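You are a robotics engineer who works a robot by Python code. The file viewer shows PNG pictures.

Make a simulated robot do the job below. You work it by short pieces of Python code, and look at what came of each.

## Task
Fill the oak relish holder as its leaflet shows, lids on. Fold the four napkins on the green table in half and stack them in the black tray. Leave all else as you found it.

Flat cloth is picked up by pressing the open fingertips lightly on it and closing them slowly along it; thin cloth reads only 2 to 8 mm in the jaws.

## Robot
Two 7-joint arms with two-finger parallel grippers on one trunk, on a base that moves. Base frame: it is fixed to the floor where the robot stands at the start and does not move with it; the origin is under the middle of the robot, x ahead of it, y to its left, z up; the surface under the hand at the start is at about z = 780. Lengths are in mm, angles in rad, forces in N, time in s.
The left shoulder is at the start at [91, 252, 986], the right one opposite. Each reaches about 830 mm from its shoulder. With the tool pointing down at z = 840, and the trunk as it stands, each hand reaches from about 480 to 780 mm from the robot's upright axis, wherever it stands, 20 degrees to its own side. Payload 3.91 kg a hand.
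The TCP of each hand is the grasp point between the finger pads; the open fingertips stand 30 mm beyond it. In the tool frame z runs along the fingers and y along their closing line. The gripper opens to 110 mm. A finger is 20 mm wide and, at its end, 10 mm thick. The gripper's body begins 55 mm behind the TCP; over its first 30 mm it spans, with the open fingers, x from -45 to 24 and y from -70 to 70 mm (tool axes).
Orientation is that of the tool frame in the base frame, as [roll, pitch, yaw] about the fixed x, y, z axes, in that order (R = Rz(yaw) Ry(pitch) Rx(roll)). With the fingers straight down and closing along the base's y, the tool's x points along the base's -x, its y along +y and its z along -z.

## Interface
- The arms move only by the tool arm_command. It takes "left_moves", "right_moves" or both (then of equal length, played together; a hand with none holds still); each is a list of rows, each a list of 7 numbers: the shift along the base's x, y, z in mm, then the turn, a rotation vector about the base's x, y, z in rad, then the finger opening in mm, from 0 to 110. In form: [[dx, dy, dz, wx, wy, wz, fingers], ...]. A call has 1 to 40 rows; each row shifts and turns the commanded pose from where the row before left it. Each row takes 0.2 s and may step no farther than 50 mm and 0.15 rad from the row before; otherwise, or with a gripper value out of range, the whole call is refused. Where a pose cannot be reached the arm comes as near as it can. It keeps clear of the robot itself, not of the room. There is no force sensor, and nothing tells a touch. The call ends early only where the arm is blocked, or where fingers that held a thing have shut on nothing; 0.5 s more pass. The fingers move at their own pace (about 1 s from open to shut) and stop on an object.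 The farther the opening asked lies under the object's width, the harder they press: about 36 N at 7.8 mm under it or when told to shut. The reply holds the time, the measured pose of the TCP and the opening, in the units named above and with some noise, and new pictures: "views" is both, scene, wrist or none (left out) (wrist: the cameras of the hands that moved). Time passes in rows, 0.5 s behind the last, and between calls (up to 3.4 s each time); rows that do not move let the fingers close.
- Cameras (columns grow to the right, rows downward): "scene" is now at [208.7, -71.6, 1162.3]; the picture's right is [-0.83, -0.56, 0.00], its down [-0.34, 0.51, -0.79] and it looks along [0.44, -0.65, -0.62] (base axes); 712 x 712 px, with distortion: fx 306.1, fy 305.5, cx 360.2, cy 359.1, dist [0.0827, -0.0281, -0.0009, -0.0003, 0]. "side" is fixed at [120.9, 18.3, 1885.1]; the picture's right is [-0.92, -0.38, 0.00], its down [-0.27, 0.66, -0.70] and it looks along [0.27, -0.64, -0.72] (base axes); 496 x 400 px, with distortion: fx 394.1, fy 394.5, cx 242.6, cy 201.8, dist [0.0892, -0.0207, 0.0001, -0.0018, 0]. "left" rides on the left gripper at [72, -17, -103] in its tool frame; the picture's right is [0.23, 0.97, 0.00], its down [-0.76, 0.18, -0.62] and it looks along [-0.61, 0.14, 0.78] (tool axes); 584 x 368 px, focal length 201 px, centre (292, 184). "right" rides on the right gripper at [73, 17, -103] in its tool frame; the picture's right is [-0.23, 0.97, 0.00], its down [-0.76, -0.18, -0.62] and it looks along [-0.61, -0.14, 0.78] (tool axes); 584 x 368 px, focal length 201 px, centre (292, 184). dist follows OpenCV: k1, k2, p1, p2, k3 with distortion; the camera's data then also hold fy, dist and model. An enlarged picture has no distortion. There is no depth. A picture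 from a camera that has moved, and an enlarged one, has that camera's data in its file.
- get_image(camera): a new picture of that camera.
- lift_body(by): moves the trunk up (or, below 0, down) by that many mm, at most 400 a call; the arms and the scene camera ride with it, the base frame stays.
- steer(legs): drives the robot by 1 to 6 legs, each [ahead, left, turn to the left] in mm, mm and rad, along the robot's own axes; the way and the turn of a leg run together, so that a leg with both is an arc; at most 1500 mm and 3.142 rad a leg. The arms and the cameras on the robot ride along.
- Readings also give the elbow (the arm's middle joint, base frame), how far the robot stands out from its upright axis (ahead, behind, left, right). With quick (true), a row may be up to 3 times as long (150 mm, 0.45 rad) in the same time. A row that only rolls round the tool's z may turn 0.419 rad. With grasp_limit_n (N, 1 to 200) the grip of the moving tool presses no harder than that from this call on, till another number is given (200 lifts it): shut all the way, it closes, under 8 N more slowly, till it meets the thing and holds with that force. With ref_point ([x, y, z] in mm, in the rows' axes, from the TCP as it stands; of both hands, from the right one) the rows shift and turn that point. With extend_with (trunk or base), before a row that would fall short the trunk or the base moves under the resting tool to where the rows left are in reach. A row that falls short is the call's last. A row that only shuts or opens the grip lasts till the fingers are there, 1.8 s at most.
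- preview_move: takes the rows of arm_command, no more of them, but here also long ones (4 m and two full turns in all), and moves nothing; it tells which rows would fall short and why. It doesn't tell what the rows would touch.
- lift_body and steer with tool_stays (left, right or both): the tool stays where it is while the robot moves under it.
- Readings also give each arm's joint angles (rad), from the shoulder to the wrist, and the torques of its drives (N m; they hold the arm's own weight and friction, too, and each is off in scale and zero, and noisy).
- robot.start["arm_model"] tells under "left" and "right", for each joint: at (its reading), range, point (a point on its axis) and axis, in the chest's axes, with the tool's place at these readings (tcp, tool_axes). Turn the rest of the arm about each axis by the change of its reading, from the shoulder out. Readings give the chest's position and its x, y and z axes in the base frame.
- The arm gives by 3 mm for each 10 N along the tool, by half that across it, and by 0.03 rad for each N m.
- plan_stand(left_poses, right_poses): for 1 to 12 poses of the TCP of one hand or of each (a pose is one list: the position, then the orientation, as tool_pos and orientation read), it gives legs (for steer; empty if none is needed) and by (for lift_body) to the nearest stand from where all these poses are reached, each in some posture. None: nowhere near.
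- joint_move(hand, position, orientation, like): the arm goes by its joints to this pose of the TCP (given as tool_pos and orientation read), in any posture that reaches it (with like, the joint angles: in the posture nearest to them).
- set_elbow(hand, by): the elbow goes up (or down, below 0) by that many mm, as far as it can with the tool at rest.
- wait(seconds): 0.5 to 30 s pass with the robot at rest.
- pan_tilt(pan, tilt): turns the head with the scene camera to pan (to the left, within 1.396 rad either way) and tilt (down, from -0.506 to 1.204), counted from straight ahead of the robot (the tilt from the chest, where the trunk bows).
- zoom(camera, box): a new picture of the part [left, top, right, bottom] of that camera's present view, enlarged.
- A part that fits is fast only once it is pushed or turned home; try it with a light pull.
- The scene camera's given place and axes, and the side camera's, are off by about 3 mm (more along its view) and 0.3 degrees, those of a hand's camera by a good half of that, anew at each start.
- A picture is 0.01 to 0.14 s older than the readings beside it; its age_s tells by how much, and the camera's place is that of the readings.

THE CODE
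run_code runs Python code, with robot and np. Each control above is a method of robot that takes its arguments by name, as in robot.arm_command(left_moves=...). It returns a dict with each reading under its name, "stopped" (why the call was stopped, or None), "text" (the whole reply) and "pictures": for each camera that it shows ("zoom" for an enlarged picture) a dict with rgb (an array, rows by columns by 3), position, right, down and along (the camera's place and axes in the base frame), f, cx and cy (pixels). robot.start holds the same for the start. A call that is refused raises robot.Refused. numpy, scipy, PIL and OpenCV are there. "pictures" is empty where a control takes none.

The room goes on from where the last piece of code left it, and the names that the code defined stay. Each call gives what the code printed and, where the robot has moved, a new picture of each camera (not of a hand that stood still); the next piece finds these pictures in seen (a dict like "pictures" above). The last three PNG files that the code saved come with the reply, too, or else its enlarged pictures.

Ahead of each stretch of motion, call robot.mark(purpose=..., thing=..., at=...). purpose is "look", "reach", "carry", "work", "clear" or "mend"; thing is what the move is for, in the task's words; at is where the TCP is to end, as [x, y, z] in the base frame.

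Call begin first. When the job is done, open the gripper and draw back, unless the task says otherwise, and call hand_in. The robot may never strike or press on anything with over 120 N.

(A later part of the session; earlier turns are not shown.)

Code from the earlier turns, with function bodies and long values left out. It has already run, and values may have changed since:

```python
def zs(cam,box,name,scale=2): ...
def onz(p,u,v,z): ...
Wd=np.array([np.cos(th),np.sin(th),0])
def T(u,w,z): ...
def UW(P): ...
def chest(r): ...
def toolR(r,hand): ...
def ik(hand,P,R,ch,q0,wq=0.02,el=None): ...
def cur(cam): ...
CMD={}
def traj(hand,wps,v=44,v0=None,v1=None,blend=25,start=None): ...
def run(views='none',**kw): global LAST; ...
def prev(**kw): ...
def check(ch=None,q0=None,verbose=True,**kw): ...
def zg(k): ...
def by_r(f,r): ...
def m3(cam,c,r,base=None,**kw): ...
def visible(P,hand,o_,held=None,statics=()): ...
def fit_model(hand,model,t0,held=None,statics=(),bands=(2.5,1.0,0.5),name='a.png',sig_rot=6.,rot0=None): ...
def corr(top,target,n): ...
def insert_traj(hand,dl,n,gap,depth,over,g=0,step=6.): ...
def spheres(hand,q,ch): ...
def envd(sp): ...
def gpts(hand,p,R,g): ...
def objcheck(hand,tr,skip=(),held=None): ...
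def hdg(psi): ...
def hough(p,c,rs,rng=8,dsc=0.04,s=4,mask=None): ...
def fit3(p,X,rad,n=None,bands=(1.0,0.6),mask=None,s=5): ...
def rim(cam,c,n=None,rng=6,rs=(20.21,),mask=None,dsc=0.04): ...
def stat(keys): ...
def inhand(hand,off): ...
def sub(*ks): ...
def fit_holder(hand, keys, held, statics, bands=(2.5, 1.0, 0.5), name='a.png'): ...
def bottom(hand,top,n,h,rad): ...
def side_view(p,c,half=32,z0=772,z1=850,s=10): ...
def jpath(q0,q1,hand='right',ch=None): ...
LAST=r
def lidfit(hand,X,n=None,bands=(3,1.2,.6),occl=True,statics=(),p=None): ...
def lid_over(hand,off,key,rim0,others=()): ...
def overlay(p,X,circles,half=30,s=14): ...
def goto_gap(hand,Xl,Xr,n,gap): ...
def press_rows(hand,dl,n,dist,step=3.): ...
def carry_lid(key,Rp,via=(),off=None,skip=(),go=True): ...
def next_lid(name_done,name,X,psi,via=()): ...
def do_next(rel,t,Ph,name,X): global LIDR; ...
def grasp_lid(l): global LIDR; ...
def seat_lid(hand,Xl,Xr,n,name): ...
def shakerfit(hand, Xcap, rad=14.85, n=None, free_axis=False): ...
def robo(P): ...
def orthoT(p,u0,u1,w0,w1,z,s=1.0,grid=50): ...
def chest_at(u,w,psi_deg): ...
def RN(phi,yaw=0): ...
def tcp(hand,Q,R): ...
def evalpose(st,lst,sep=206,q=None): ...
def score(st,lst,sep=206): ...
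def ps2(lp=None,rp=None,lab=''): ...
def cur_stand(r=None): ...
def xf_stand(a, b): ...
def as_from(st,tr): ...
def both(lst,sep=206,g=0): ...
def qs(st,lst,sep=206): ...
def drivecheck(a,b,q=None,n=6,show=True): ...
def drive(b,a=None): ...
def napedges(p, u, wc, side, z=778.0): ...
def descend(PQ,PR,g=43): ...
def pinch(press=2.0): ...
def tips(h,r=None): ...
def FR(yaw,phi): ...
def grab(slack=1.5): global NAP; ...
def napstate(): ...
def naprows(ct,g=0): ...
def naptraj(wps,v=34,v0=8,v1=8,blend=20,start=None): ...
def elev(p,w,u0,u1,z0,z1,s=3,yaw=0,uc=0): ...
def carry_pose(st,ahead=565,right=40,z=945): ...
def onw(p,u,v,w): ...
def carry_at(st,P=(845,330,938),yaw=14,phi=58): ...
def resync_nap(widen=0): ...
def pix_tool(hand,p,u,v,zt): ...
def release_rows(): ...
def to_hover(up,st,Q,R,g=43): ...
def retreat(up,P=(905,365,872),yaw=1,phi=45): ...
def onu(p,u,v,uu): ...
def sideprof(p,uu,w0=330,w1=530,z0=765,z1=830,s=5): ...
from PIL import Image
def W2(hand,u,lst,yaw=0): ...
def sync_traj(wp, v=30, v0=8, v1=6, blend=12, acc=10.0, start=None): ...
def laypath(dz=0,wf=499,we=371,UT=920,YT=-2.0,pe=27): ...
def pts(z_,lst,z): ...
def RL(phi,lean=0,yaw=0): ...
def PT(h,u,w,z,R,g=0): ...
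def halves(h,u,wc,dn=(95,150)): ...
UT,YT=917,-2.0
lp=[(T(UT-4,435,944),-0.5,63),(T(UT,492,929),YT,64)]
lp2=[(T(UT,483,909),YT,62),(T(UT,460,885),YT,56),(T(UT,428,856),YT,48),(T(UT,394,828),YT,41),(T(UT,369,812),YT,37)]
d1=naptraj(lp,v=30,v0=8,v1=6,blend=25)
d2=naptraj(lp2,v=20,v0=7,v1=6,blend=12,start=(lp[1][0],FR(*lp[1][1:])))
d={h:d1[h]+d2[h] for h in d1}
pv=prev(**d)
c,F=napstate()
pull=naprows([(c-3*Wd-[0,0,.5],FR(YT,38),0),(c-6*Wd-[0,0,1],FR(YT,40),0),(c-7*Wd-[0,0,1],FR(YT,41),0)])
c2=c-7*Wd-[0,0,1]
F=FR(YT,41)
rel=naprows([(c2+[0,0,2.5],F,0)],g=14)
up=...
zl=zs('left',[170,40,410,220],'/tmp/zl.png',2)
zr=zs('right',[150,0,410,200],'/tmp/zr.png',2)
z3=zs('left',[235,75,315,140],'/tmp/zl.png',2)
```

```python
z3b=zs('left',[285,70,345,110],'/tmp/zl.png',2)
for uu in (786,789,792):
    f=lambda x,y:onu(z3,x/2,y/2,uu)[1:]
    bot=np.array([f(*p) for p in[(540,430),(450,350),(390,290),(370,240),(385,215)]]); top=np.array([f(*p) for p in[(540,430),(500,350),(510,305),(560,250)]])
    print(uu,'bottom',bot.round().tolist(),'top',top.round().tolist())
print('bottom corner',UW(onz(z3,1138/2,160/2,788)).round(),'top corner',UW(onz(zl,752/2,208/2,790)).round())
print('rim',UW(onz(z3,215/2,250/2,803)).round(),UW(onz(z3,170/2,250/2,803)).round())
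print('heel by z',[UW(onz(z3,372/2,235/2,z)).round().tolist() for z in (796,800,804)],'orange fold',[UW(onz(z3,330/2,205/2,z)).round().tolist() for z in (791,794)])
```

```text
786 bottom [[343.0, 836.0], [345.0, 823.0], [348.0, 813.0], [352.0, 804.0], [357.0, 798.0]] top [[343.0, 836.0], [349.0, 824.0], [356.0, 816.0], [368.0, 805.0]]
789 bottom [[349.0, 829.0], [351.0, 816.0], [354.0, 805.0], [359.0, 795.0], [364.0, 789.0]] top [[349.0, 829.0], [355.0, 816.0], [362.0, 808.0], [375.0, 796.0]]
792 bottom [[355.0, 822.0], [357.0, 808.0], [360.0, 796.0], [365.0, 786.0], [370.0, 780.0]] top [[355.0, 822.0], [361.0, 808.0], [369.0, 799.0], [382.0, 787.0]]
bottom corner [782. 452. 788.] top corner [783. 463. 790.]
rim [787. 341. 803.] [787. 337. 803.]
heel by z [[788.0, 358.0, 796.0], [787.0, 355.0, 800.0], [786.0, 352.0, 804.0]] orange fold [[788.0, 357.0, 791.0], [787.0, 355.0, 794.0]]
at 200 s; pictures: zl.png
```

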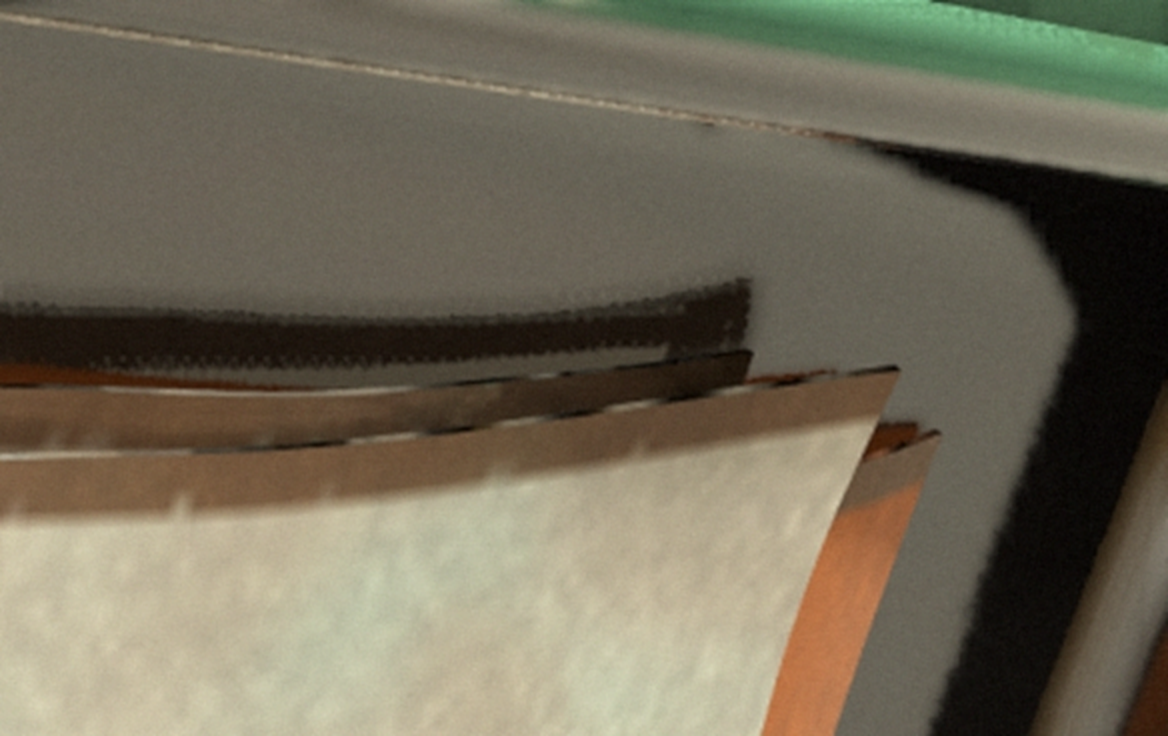

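```python
q0={h:np.array(LAST[h+'_joint angles']) for h in CMD}; ch=chest(LAST)
for h,P in(('left',(820,382,811)),('right',(1000,388,811))):
    for phi,lean,yaw in((8,0,0),(8,6,0),(8,10,0),(12,6,0),(12,0,0),(15,0,0)):
        R=RL(phi,lean,yaw); p=tcp(h,T(*P),R); q,e,er,_=ik(h,p,R,ch,q0[h].copy()); G=gpts(h,p,R,30)
        print('  ',h,phi,lean,yaw,'err',round(e),'q4',round(q[3],2),'low z',G[:,2].min().round(1),{k:v for k,v in envd(spheres(h,q,ch)).items() if v[0]<50 and k!='table'})
```

```text
left 8 0 0 err 1 q4 0.34 low z 807.5 {'shelf': (38, 'fore')}
   left 8 6 0 err 0 q4 0.68 low z 806.5 {'shelf': (34, 'fore')}
   left 8 10 0 err 0 q4 0.82 low z 805.8 {'shelf': (34, 'fore')}
   left 12 6 0 err 0 q4 0.77 low z 804.8 {'shelf': (41, 'fore')}
   left 12 0 0 err 0 q4 0.51 low z 805.8 {'shelf': (45, 'fore')}
   left 15 0 0 err 0 q4 0.6 low z 804.5 {}
   right 8 0 0 err 9 q4 0.2 low z 807.5 {'shelf': (43, 'wrist')}
   right 8 6 0 err 4 q4 0.21 low z 806.5 {'shelf': (41, 'wrist')}
   right 8 10 0 err 1 q4 0.24 low z 805.8 {'shelf': (42, 'wrist')}
   right 12 6 0 err 0 q4 0.47 low z 804.8 {'shelf': (47, 'wrist')}
   right 12 0 0 err 2 q4 0.23 low z 805.8 {'shelf': (47, 'wrist')}
   right 15 0 0 err 0 q4 0.48 low z 804.5 {}
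at 200 s; pictures: none, as the robot has not moved
```

```python
Rw=RL(9,5,0)
tr=traj('left',[PT('left',815,356,842,RL(20,3),30),PT('left',820,355,826,RL(10,5),30),PT('left',820,355,811.5,Rw,30)],v=22,v0=8,v1=5,blend=6)
tr+=[PT('left',820,w,811.5,Rw,30) for w in (358,364,370,376,380,382)]
check(left=tr); pv=prev(left=tr)
if 'every row' in pv['text']:
    robot.mark(purpose='mend',thing='white napkin (ease its fold inside the tray)',at=tr[-1][0].tolist())
    r=run(left=tr)
    zl=zs('left',[200,50,420,220],'/tmp/zl.png',2)
    zr=zs('right',[150,0,410,200],'/tmp/zr.png',2)
    Image.fromarray(np.hstack([orthoT(zl,750,900,330,530,790,3.33),orthoT(zr,930,1080,330,530,790,3.33)])).save('/tmp/o.png')
```

```text
clear {('left', 'shelf'): (35, 'fore', 16), ('left', 'leaf'): (60, 'fore', 16), 'arms': (53, 'flange', 'cam', 1)} ikerr {'left': np.float64(0.0)}
   left [ 1.91 -0.16 -1.48  0.67  1.24 -1.39 -0.19] elbow [ 511.  254. 1049.]
preview 17 rows: every row is in reach
left t 203.8 [ 495.5 -955.2  837.5] uw [818. 378.] err [0.45 2.11 0.44] [ 2. -1.  0.] grip 28.8 elb [ 508.  257. 1050.] chestz 1112.2
   q [1.918, -0.143, -1.496, 0.691, 1.25, -1.391, -0.182] tau [29.51, 1.27, 4.37, 1.81, -0.01, 0.18, 0.02]
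at 204 s; pictures: scene, left, side, zl.png, zr.png, o.png
```

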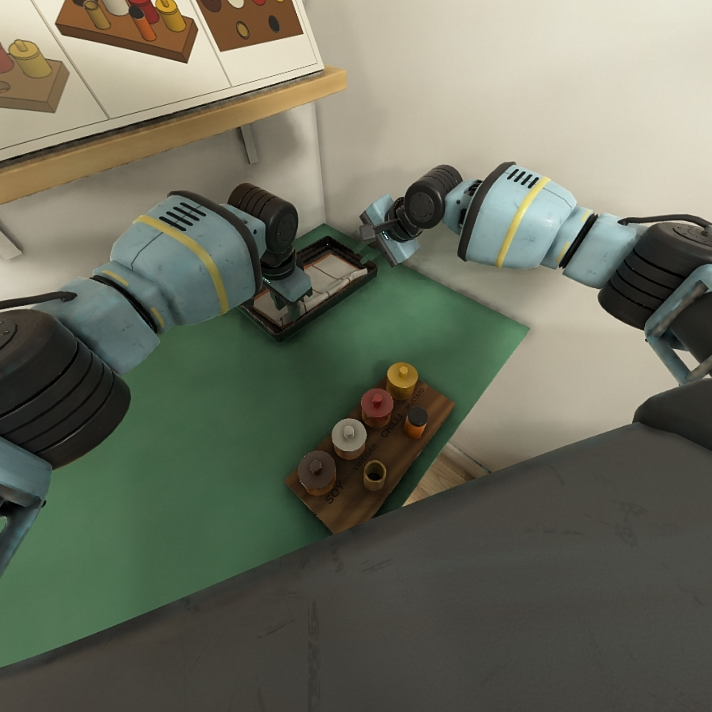

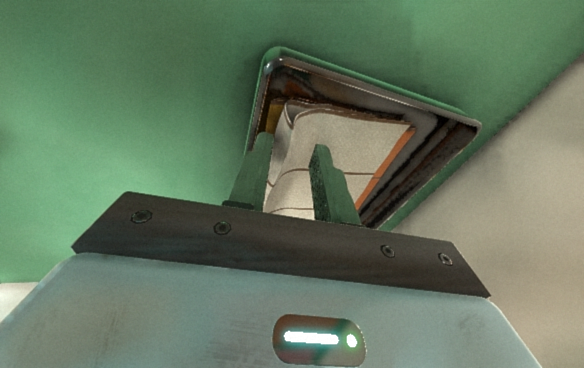

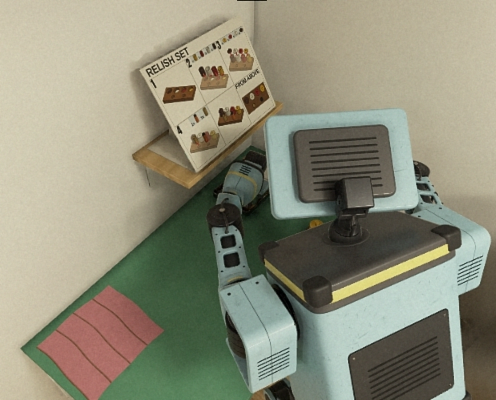

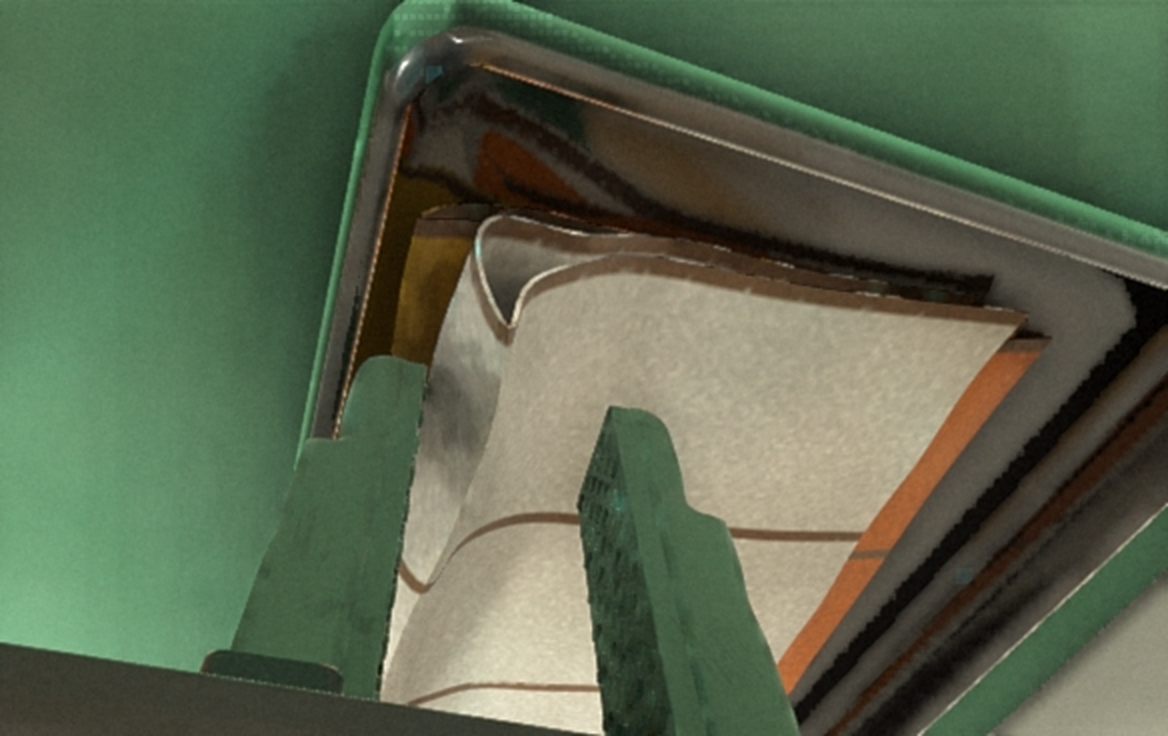

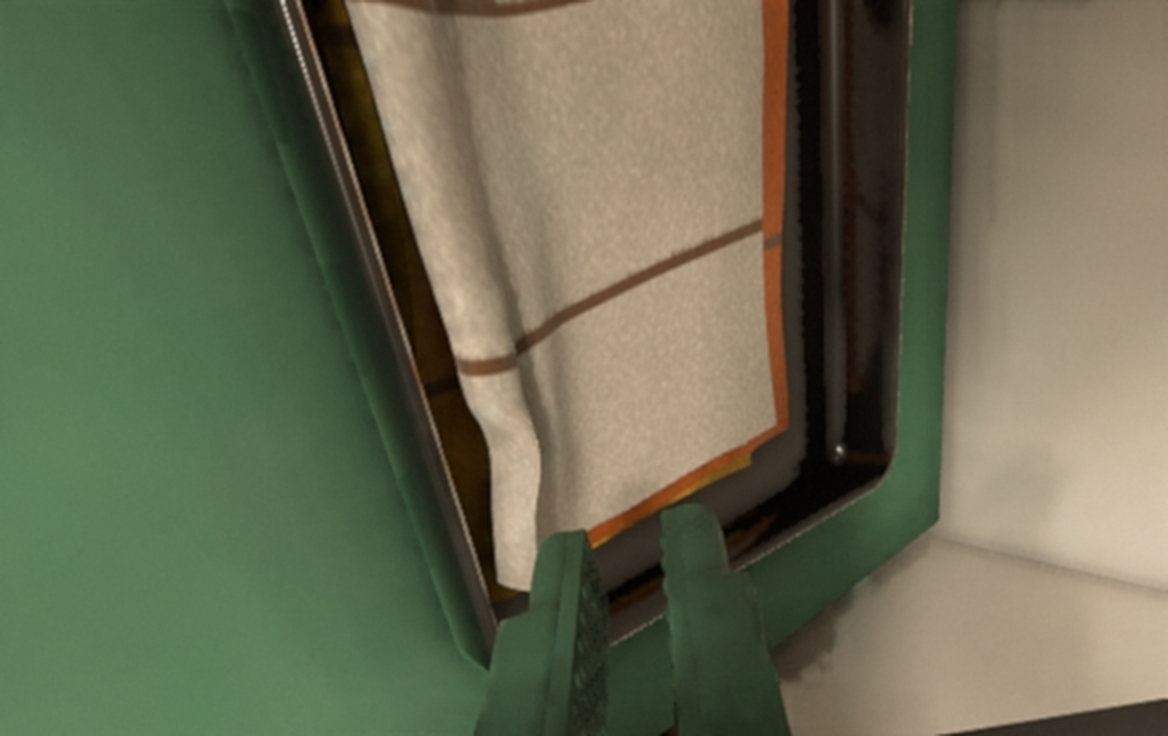

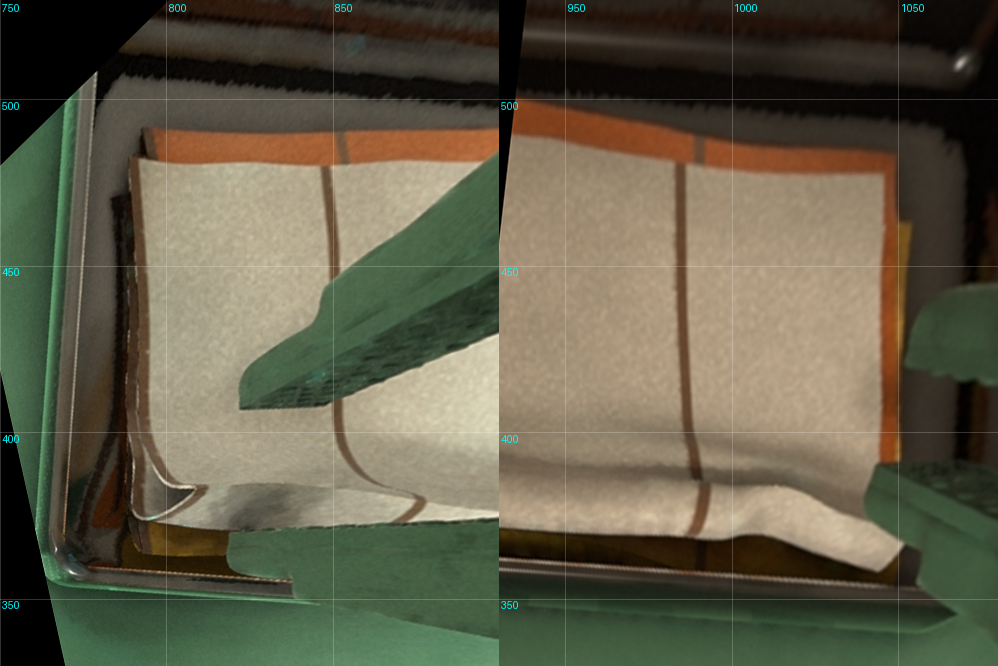

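```python
z4=zs('scene',[230,220,390,350],'/tmp/zs.png',1.5)
zl=zs('left',[200,30,500,230],'/tmp/zl.png',2)
pl,pr_=cur('left'),cur('right')
Image.fromarray(np.hstack([orthoT(zl,740,900,320,560,803,3,grid=20),orthoT(pr_,930,1110,320,560,803,3,grid=20)])).save('/tmp/o.png')
print(UW(tips('left')).round(1), UW(zl['position']).round())
G=np.array([UW(x) for x in gpts('left',np.array(LAST['left_tool_pos']),toolR(LAST,'left'),28.8)]); print(G[:6].round(1))
```

```text
[817.8 382.  811.9] [737. 346. 931.]
[[827.9 367.8 810.5]
 [818.  367.8 809.7]
 [808.  367.8 808.8]
 [828.1 357.9 809. ]
 [818.1 357.9 808.1]
 [808.2 357.9 807.3]]
at 204 s; pictures: zs.png, zl.png, o.png
```

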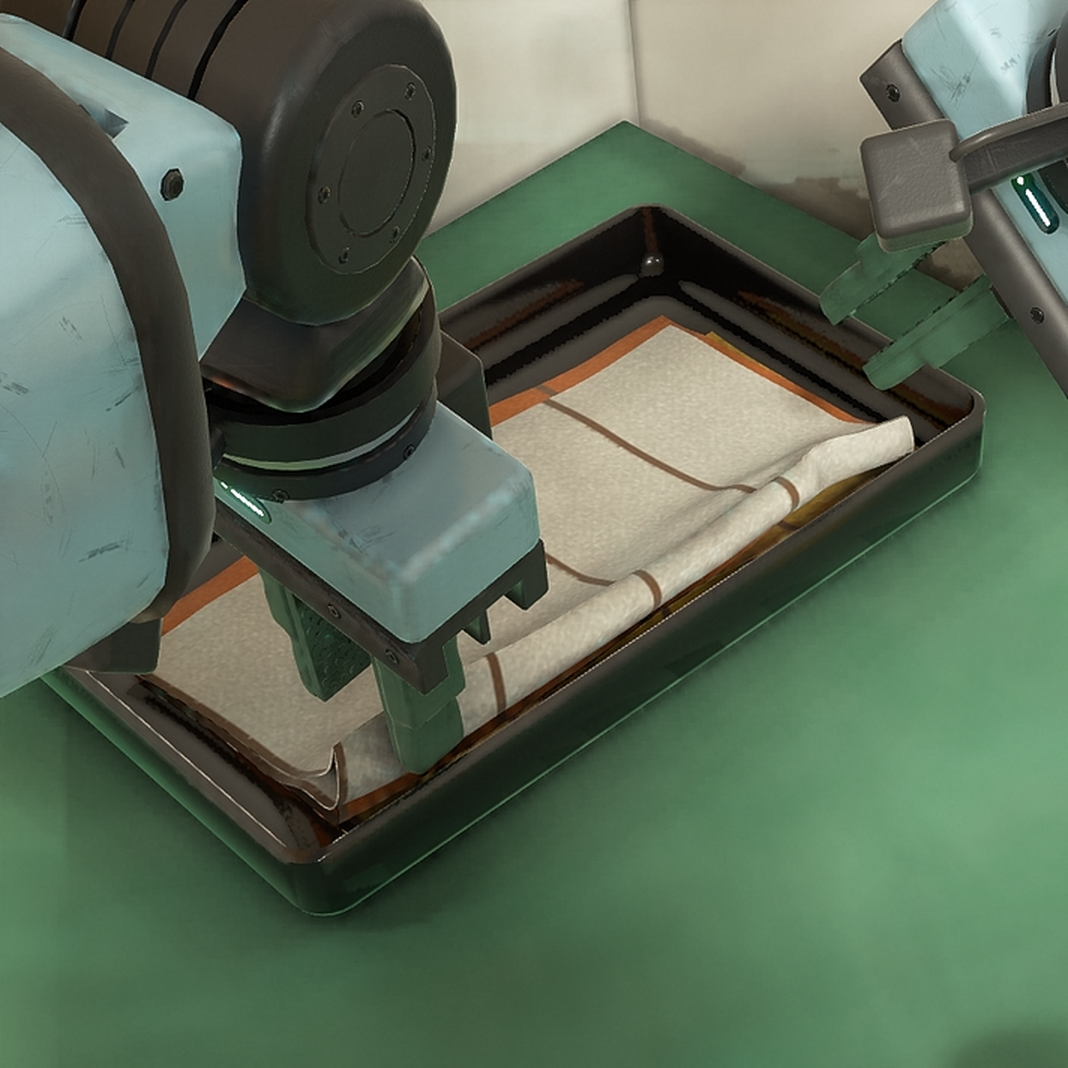

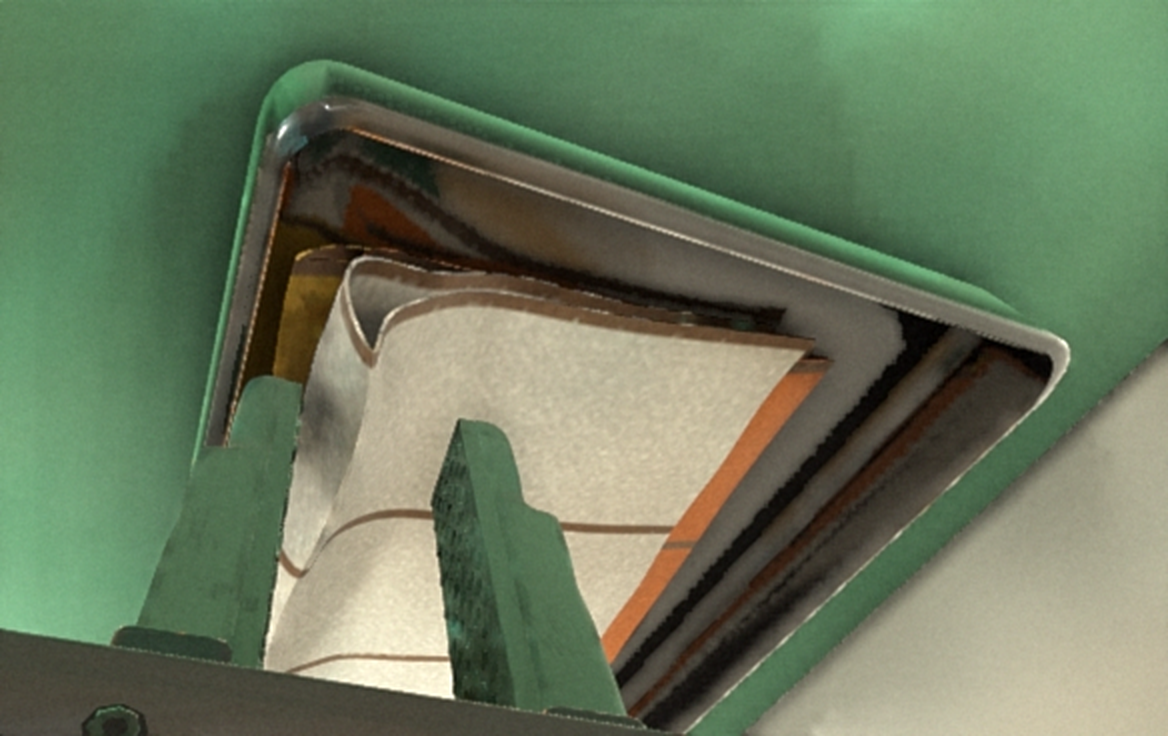

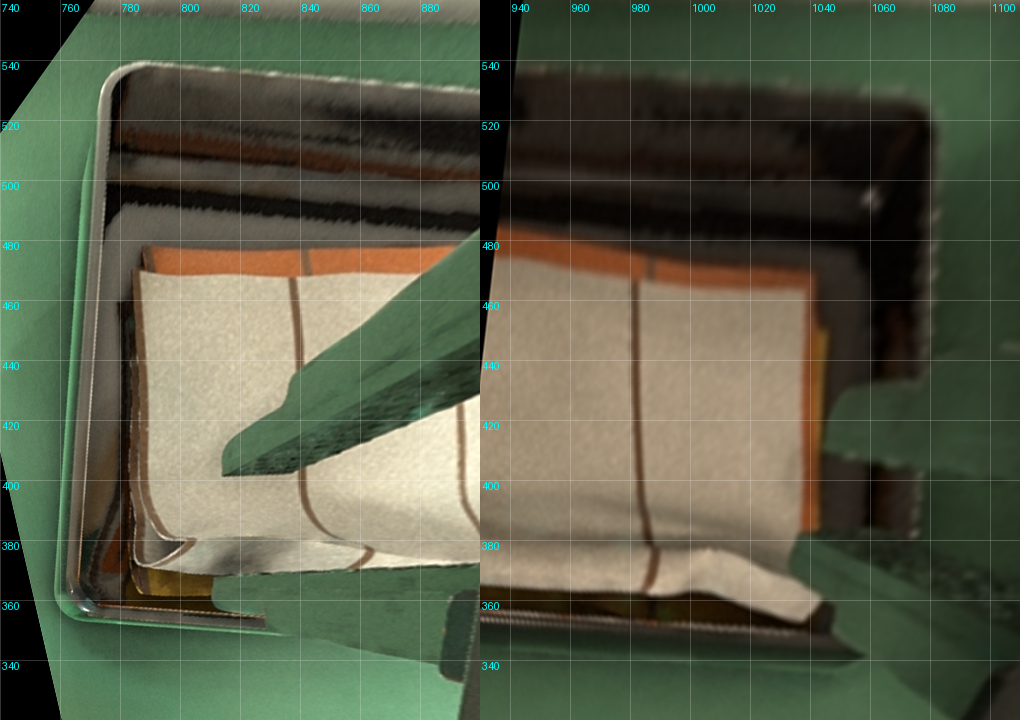

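```python
z5=zs('scene',[272,312,312,346],'/tmp/zs.png',1.2)
z6=zs('left',[235,115,295,160],'/tmp/zl.png',1.6)
print(UW(z5['position']).round(), z5['rgb'].shape)
for nm,(x,y),w in (('finger outer L',(403,770),358),('finger outer R',(462,742),358),('rim',(420,792),354),('rim',(480,752),353),('rim',(330,850),356)):
    print(nm,np.round(onw(z4,x/1.5,y/1.5,w),1))
```

```text
[ 579.  -12. 1263.] (712, 712, 3)
finger outer L [803.6 358.  819. ]
finger outer R [825.5 358.  813.1]
rim [804.8 354.  811.4]
rim [827.6 353.  810.6]
rim [772.4 356.  812.5]
at 204 s; pictures: zs.png, zl.png
```

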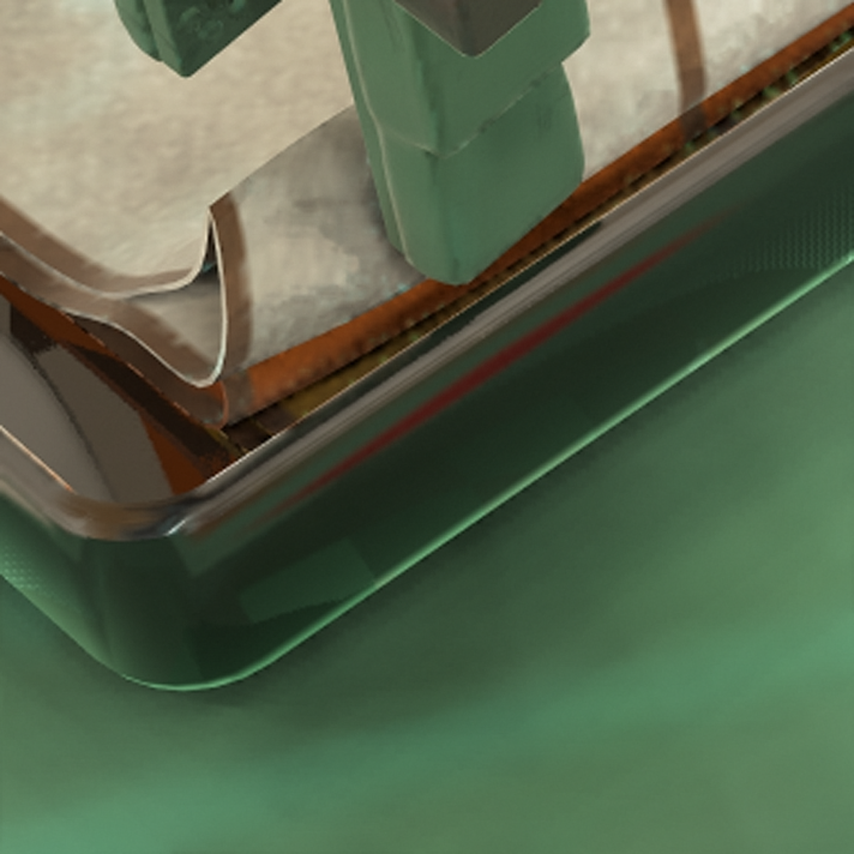

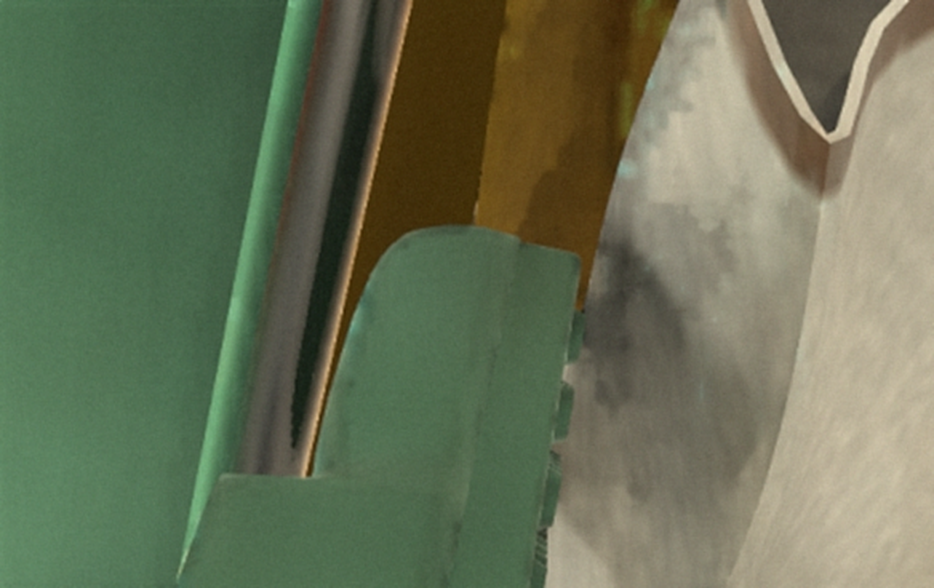

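```python
tr=[PT('left',820,w,811.5,Rw,30) for w in (379,373,367,363)]
r=run(left=tr)
zl=zs('left',[200,30,500,230],'/tmp/zl.png',2)
z5=zs('scene',[262,290,332,356],'/tmp/zs.png',1.2)
Image.fromarray(orthoT(zl,740,900,320,560,803,3,grid=20)).save('/tmp/o.png')
```

```text
left t 204.8 [ 477.8 -952.   837.7] uw [818. 360.] err [1.32 1.29 0.64] [ 1. -4. -2.] grip 28.5 elb [ 502.  262. 1048.] chestz 1112.2
   q [1.913, -0.12, -1.499, 0.796, 1.232, -1.41, -0.103] tau [27.16, 0.15, 4.87, 1.74, 0.38, 0.02, -0.01]
at 205 s; pictures: scene, left, side, zl.png, zs.png, o.png
```

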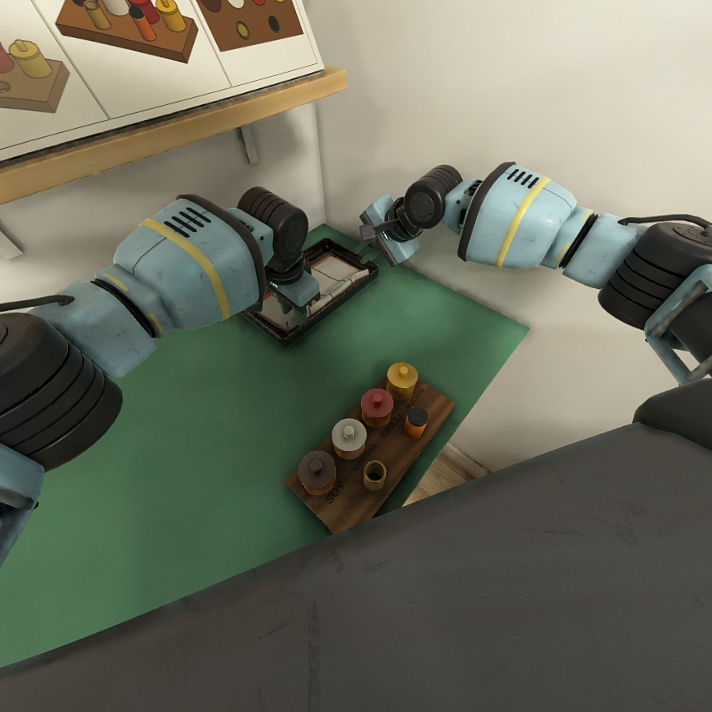

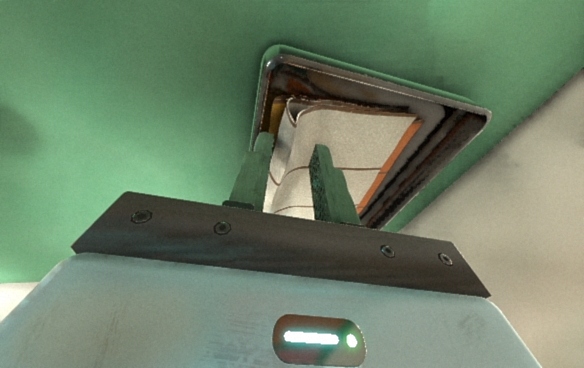

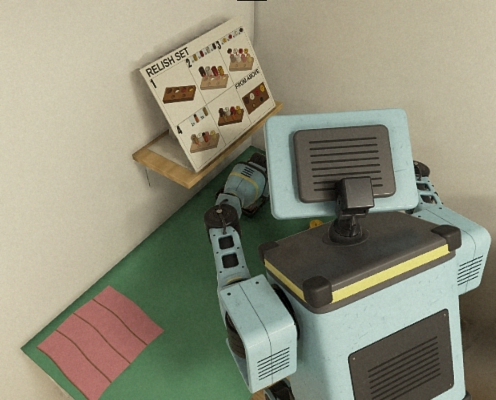

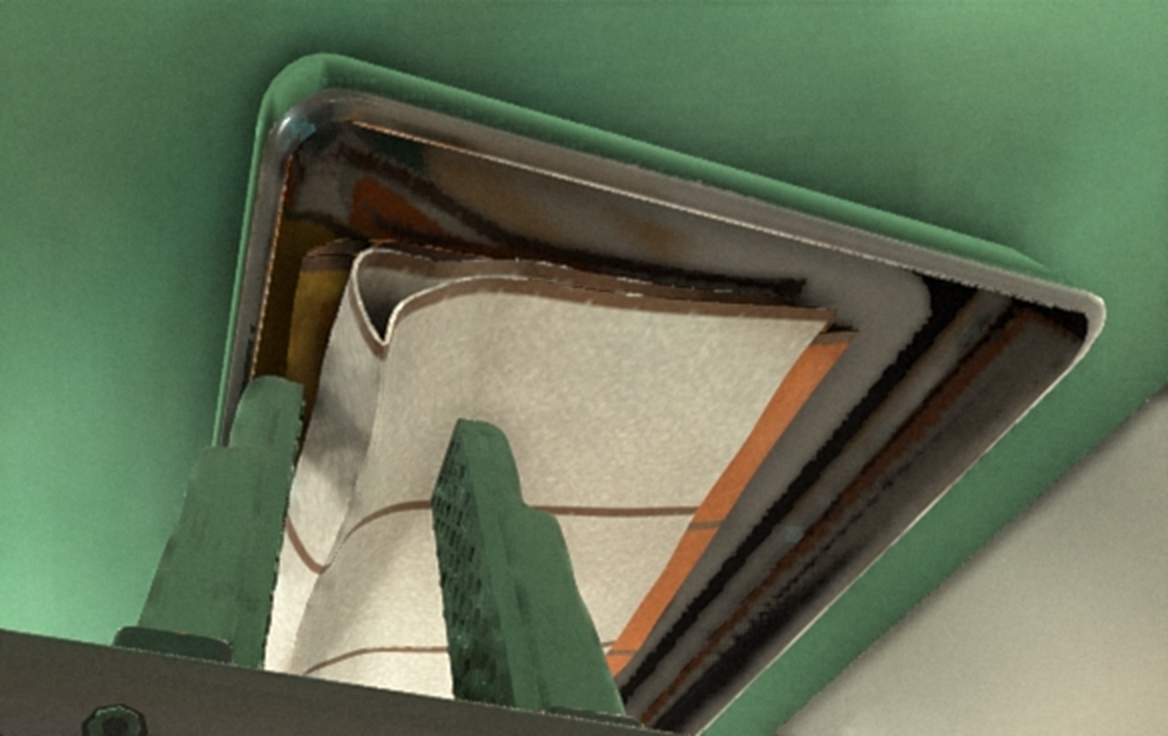

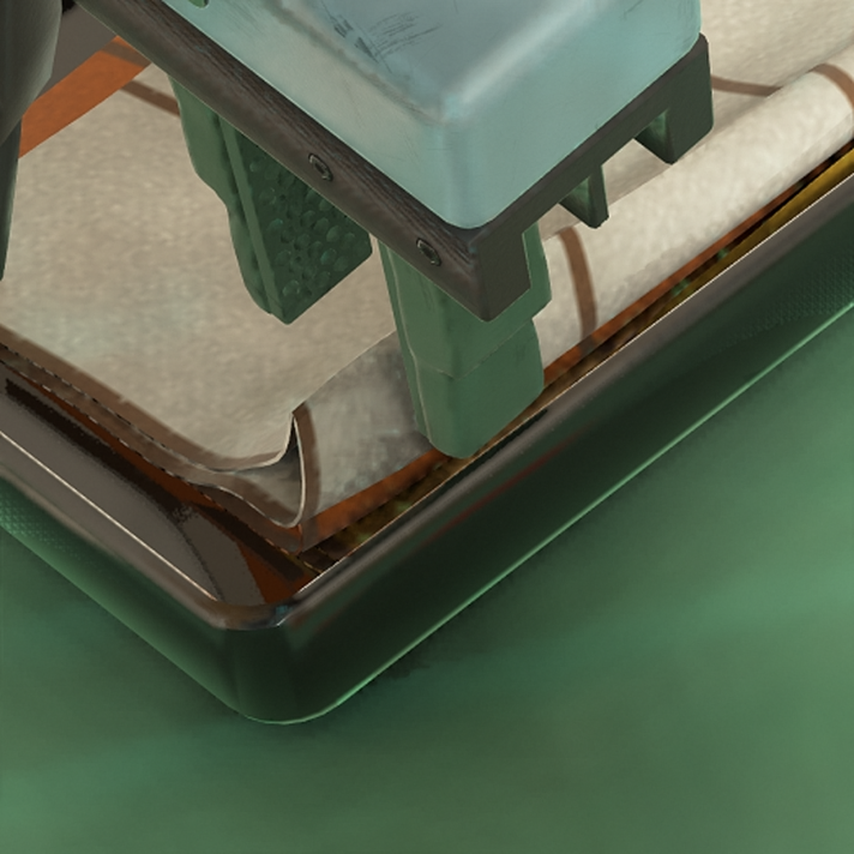

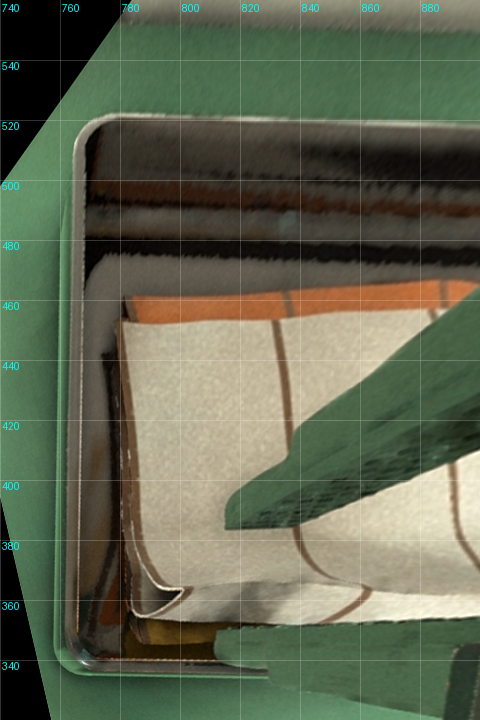

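```python
tr=[PT('left',820,w,z,Rw,30) for w,z in ((363,815),(366,816.5),(370,814.5),(372.5,809),(376,806.5),(381,806),(385,806),(387,806))]
check(left=tr); pv=prev(left=tr)
if 'every row' in pv['text']:
    r=run(left=tr)
    zl=zs('left',[200,30,500,230],'/tmp/zl.png',2)
    z5=zs('scene',[230,220,390,350],'/tmp/zs.png',1.2)
    Image.fromarray(np.hstack([orthoT(zl,750,900,330,530,790,3.33),orthoT(cur('right'),930,1080,330,530,790,3.33)])).save('/tmp/o.png')
```

```text
clear {('left', 'shelf'): (37, 'fore', 7), ('left', 'leaf'): (62, 'fore', 1), 'arms': (63, 'body', 'cam', 0)} ikerr {'left': np.float64(0.0)}
   left [ 1.91 -0.17 -1.5   0.62  1.26 -1.37 -0.22] elbow [ 514.  251. 1049.]
preview 8 rows: every row is in reach
left t 206.8 [ 500.7 -956.7  831.8] uw [818. 383.] err [0.76 1.66 0.24] [ 2. -0.  0.] grip 28.8 elb [ 511.  253. 1047.] chestz 1112.2
   q [1.908, -0.161, -1.484, 0.642, 1.236, -1.379, -0.213] tau [30.24, 0.37, 4.37, 1.99, 0.05, 0.15, -0.06]
at 207 s; pictures: scene, left, side, zl.png, zs.png, o.png
```

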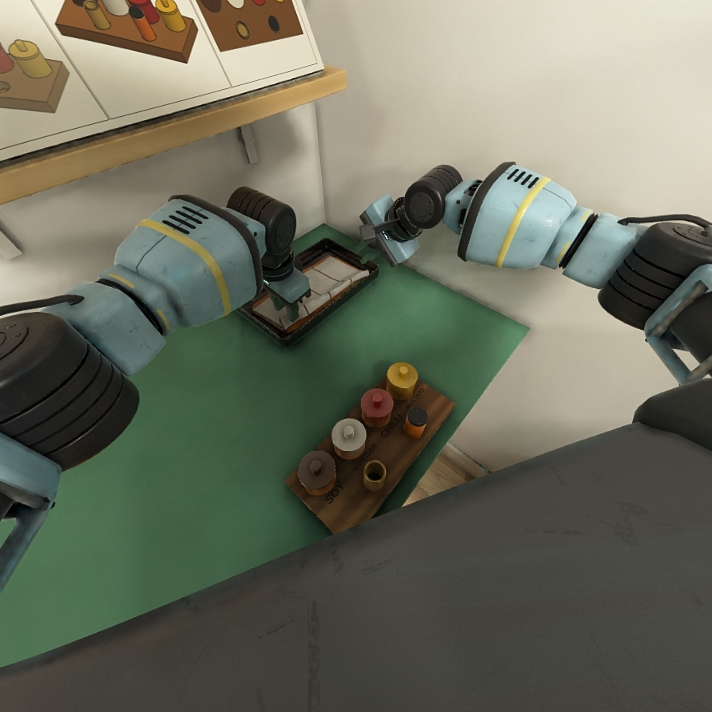

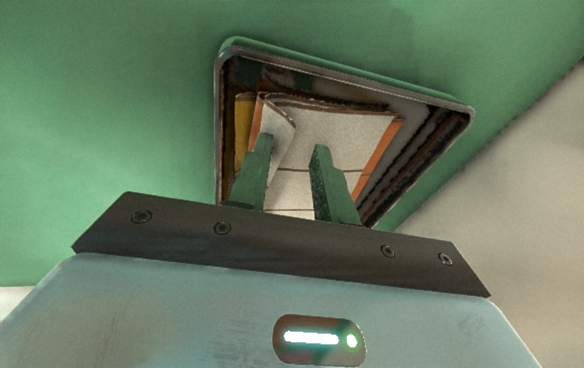

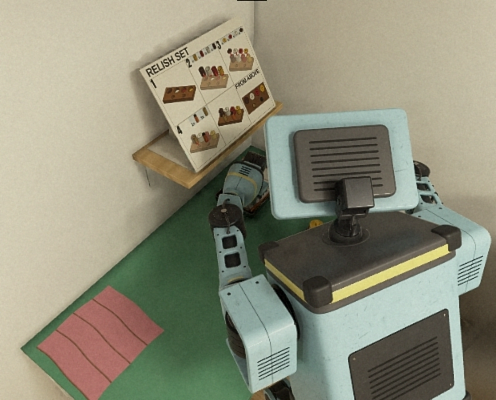

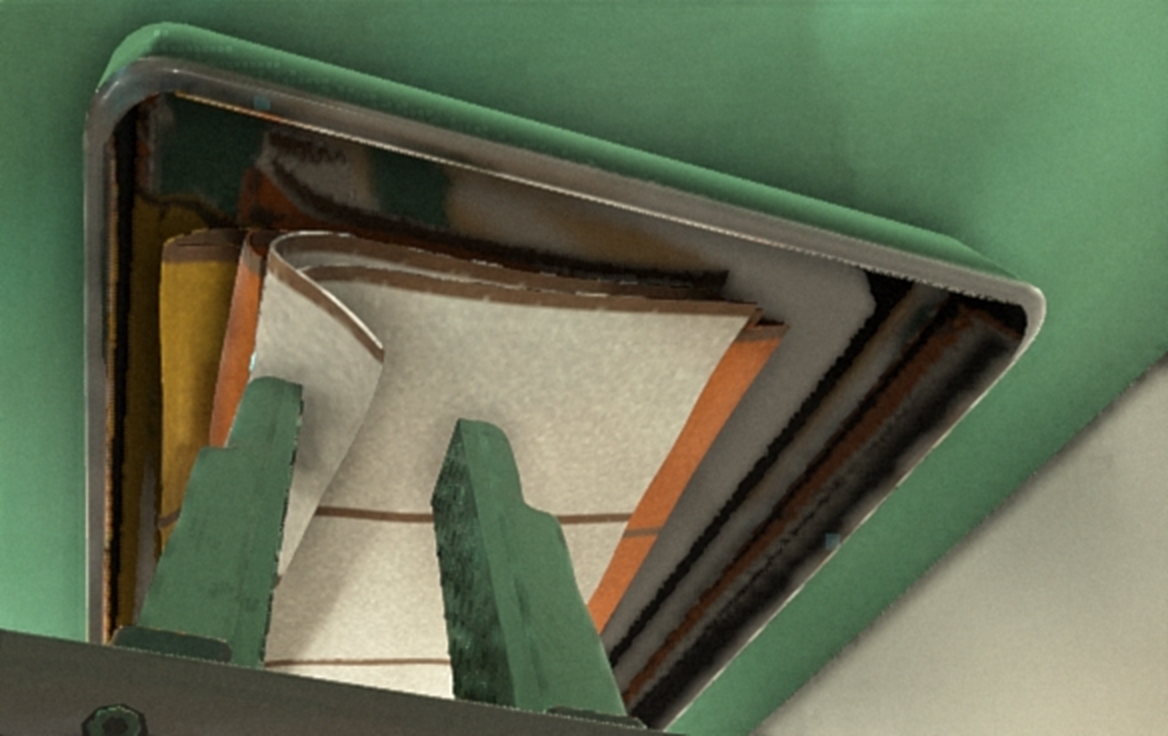

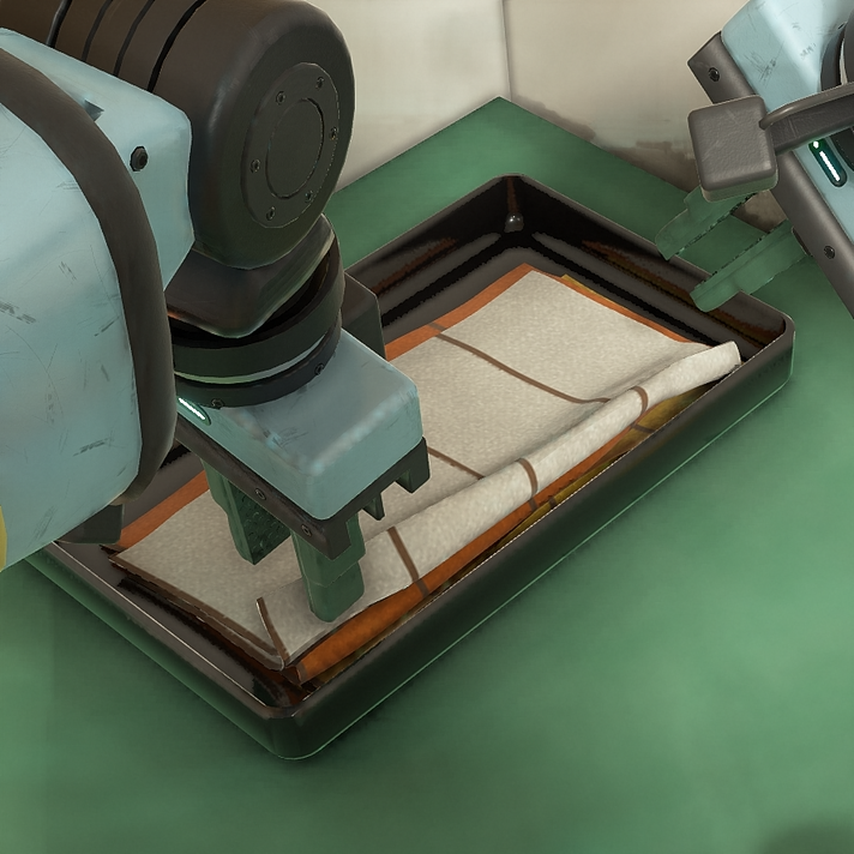

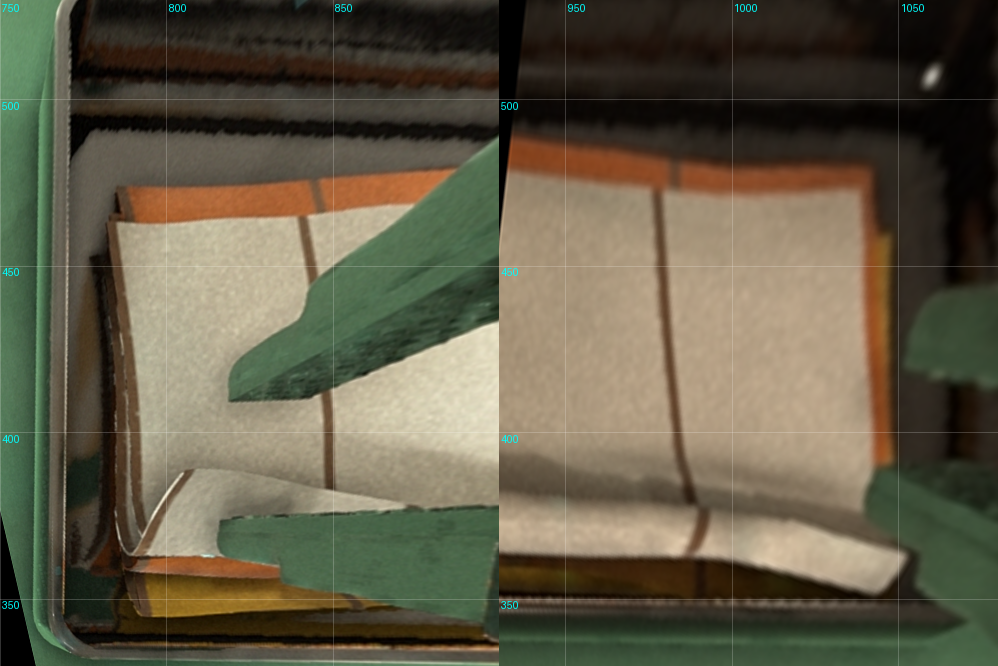

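```python
wp={'left':[PT('left',820,384,832,RL(12,4),30),PT('left',822,396,842,RL(22,2),6),PT('left',824,410,828,RL(28,0),0)],
    'right':[PT('right',1010,385,846,RL(36),0),PT('right',1003,405,838,RL(31),0),PT('right',1000,410,828,RL(29),0)]}
d=sync_traj(wp,v=22,v0=7,v1=6,blend=10)
check(**d); pv=prev(**d)
if 'every row' in pv['text']:
    robot.mark(purpose='work',thing='white napkin (smooth its fold flat)',at=d['right'][-1][0].tolist())
    r=run(**d)
    zl=zs('left',[150,40,430,240],'/tmp/zl.png',2)
    zr=zs('right',[120,20,400,230],'/tmp/zr.png',2)
    Image.fromarray(np.hstack([orthoT(zl,750,900,330,530,808,3.33),orthoT(zr,930,1080,330,530,808,3.33)])).save('/tmp/o.png')
```

```text
clear {('left', 'shelf'): (28, 'fore', 1), ('left', 'leaf'): (51, 'fore', 2), ('right', 'rwall'): (53, 'fore', 0), 'arms': (16, 'flange', 'cam', 7)} ikerr {'left': np.float64(0.1), 'right': np.float64(0.0)}
   left [ 1.95 -0.23 -1.62  0.66  1.01 -1.4  -0.07] elbow [ 528.  237. 1057.]
   right [ 1.89  0.34 -1.4   0.81  1.4  -1.02  1.49] elbow [ 946.   -3. 1044.]
preview 8 rows: every row is in reach
left t 208.8 [ 513.9 -965.3  851. ] uw [824. 398.] err [0.68 2.31 0.27] [-0.  4. -1.] grip 0.0 elb [ 526.  242. 1062.] chestz 1111.6
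   q [1.972, -0.215, -1.676, 0.693, 1.068, -1.389, -0.044] tau [29.08, 1.12, 4.26, 1.0, -0.16, 0.08, 0.0]
right t 208.8 [  473.9 -1130.9   857.4] uw [994. 394.] err [1.08 1.39 0.8 ] [ 5.  3. -4.] grip 0.3 elb [ 945.   -2. 1043.] chestz 1111.6
   q [1.89, 0.335, -1.388, 0.813, 1.393, -1.025, 1.496] tau [22.32, -0.15, 5.67, 1.7, -0.03, 0.62, -0.05]
at 209 s; pictures: scene, right, left, side, zl.png, zr.png, o.png
```

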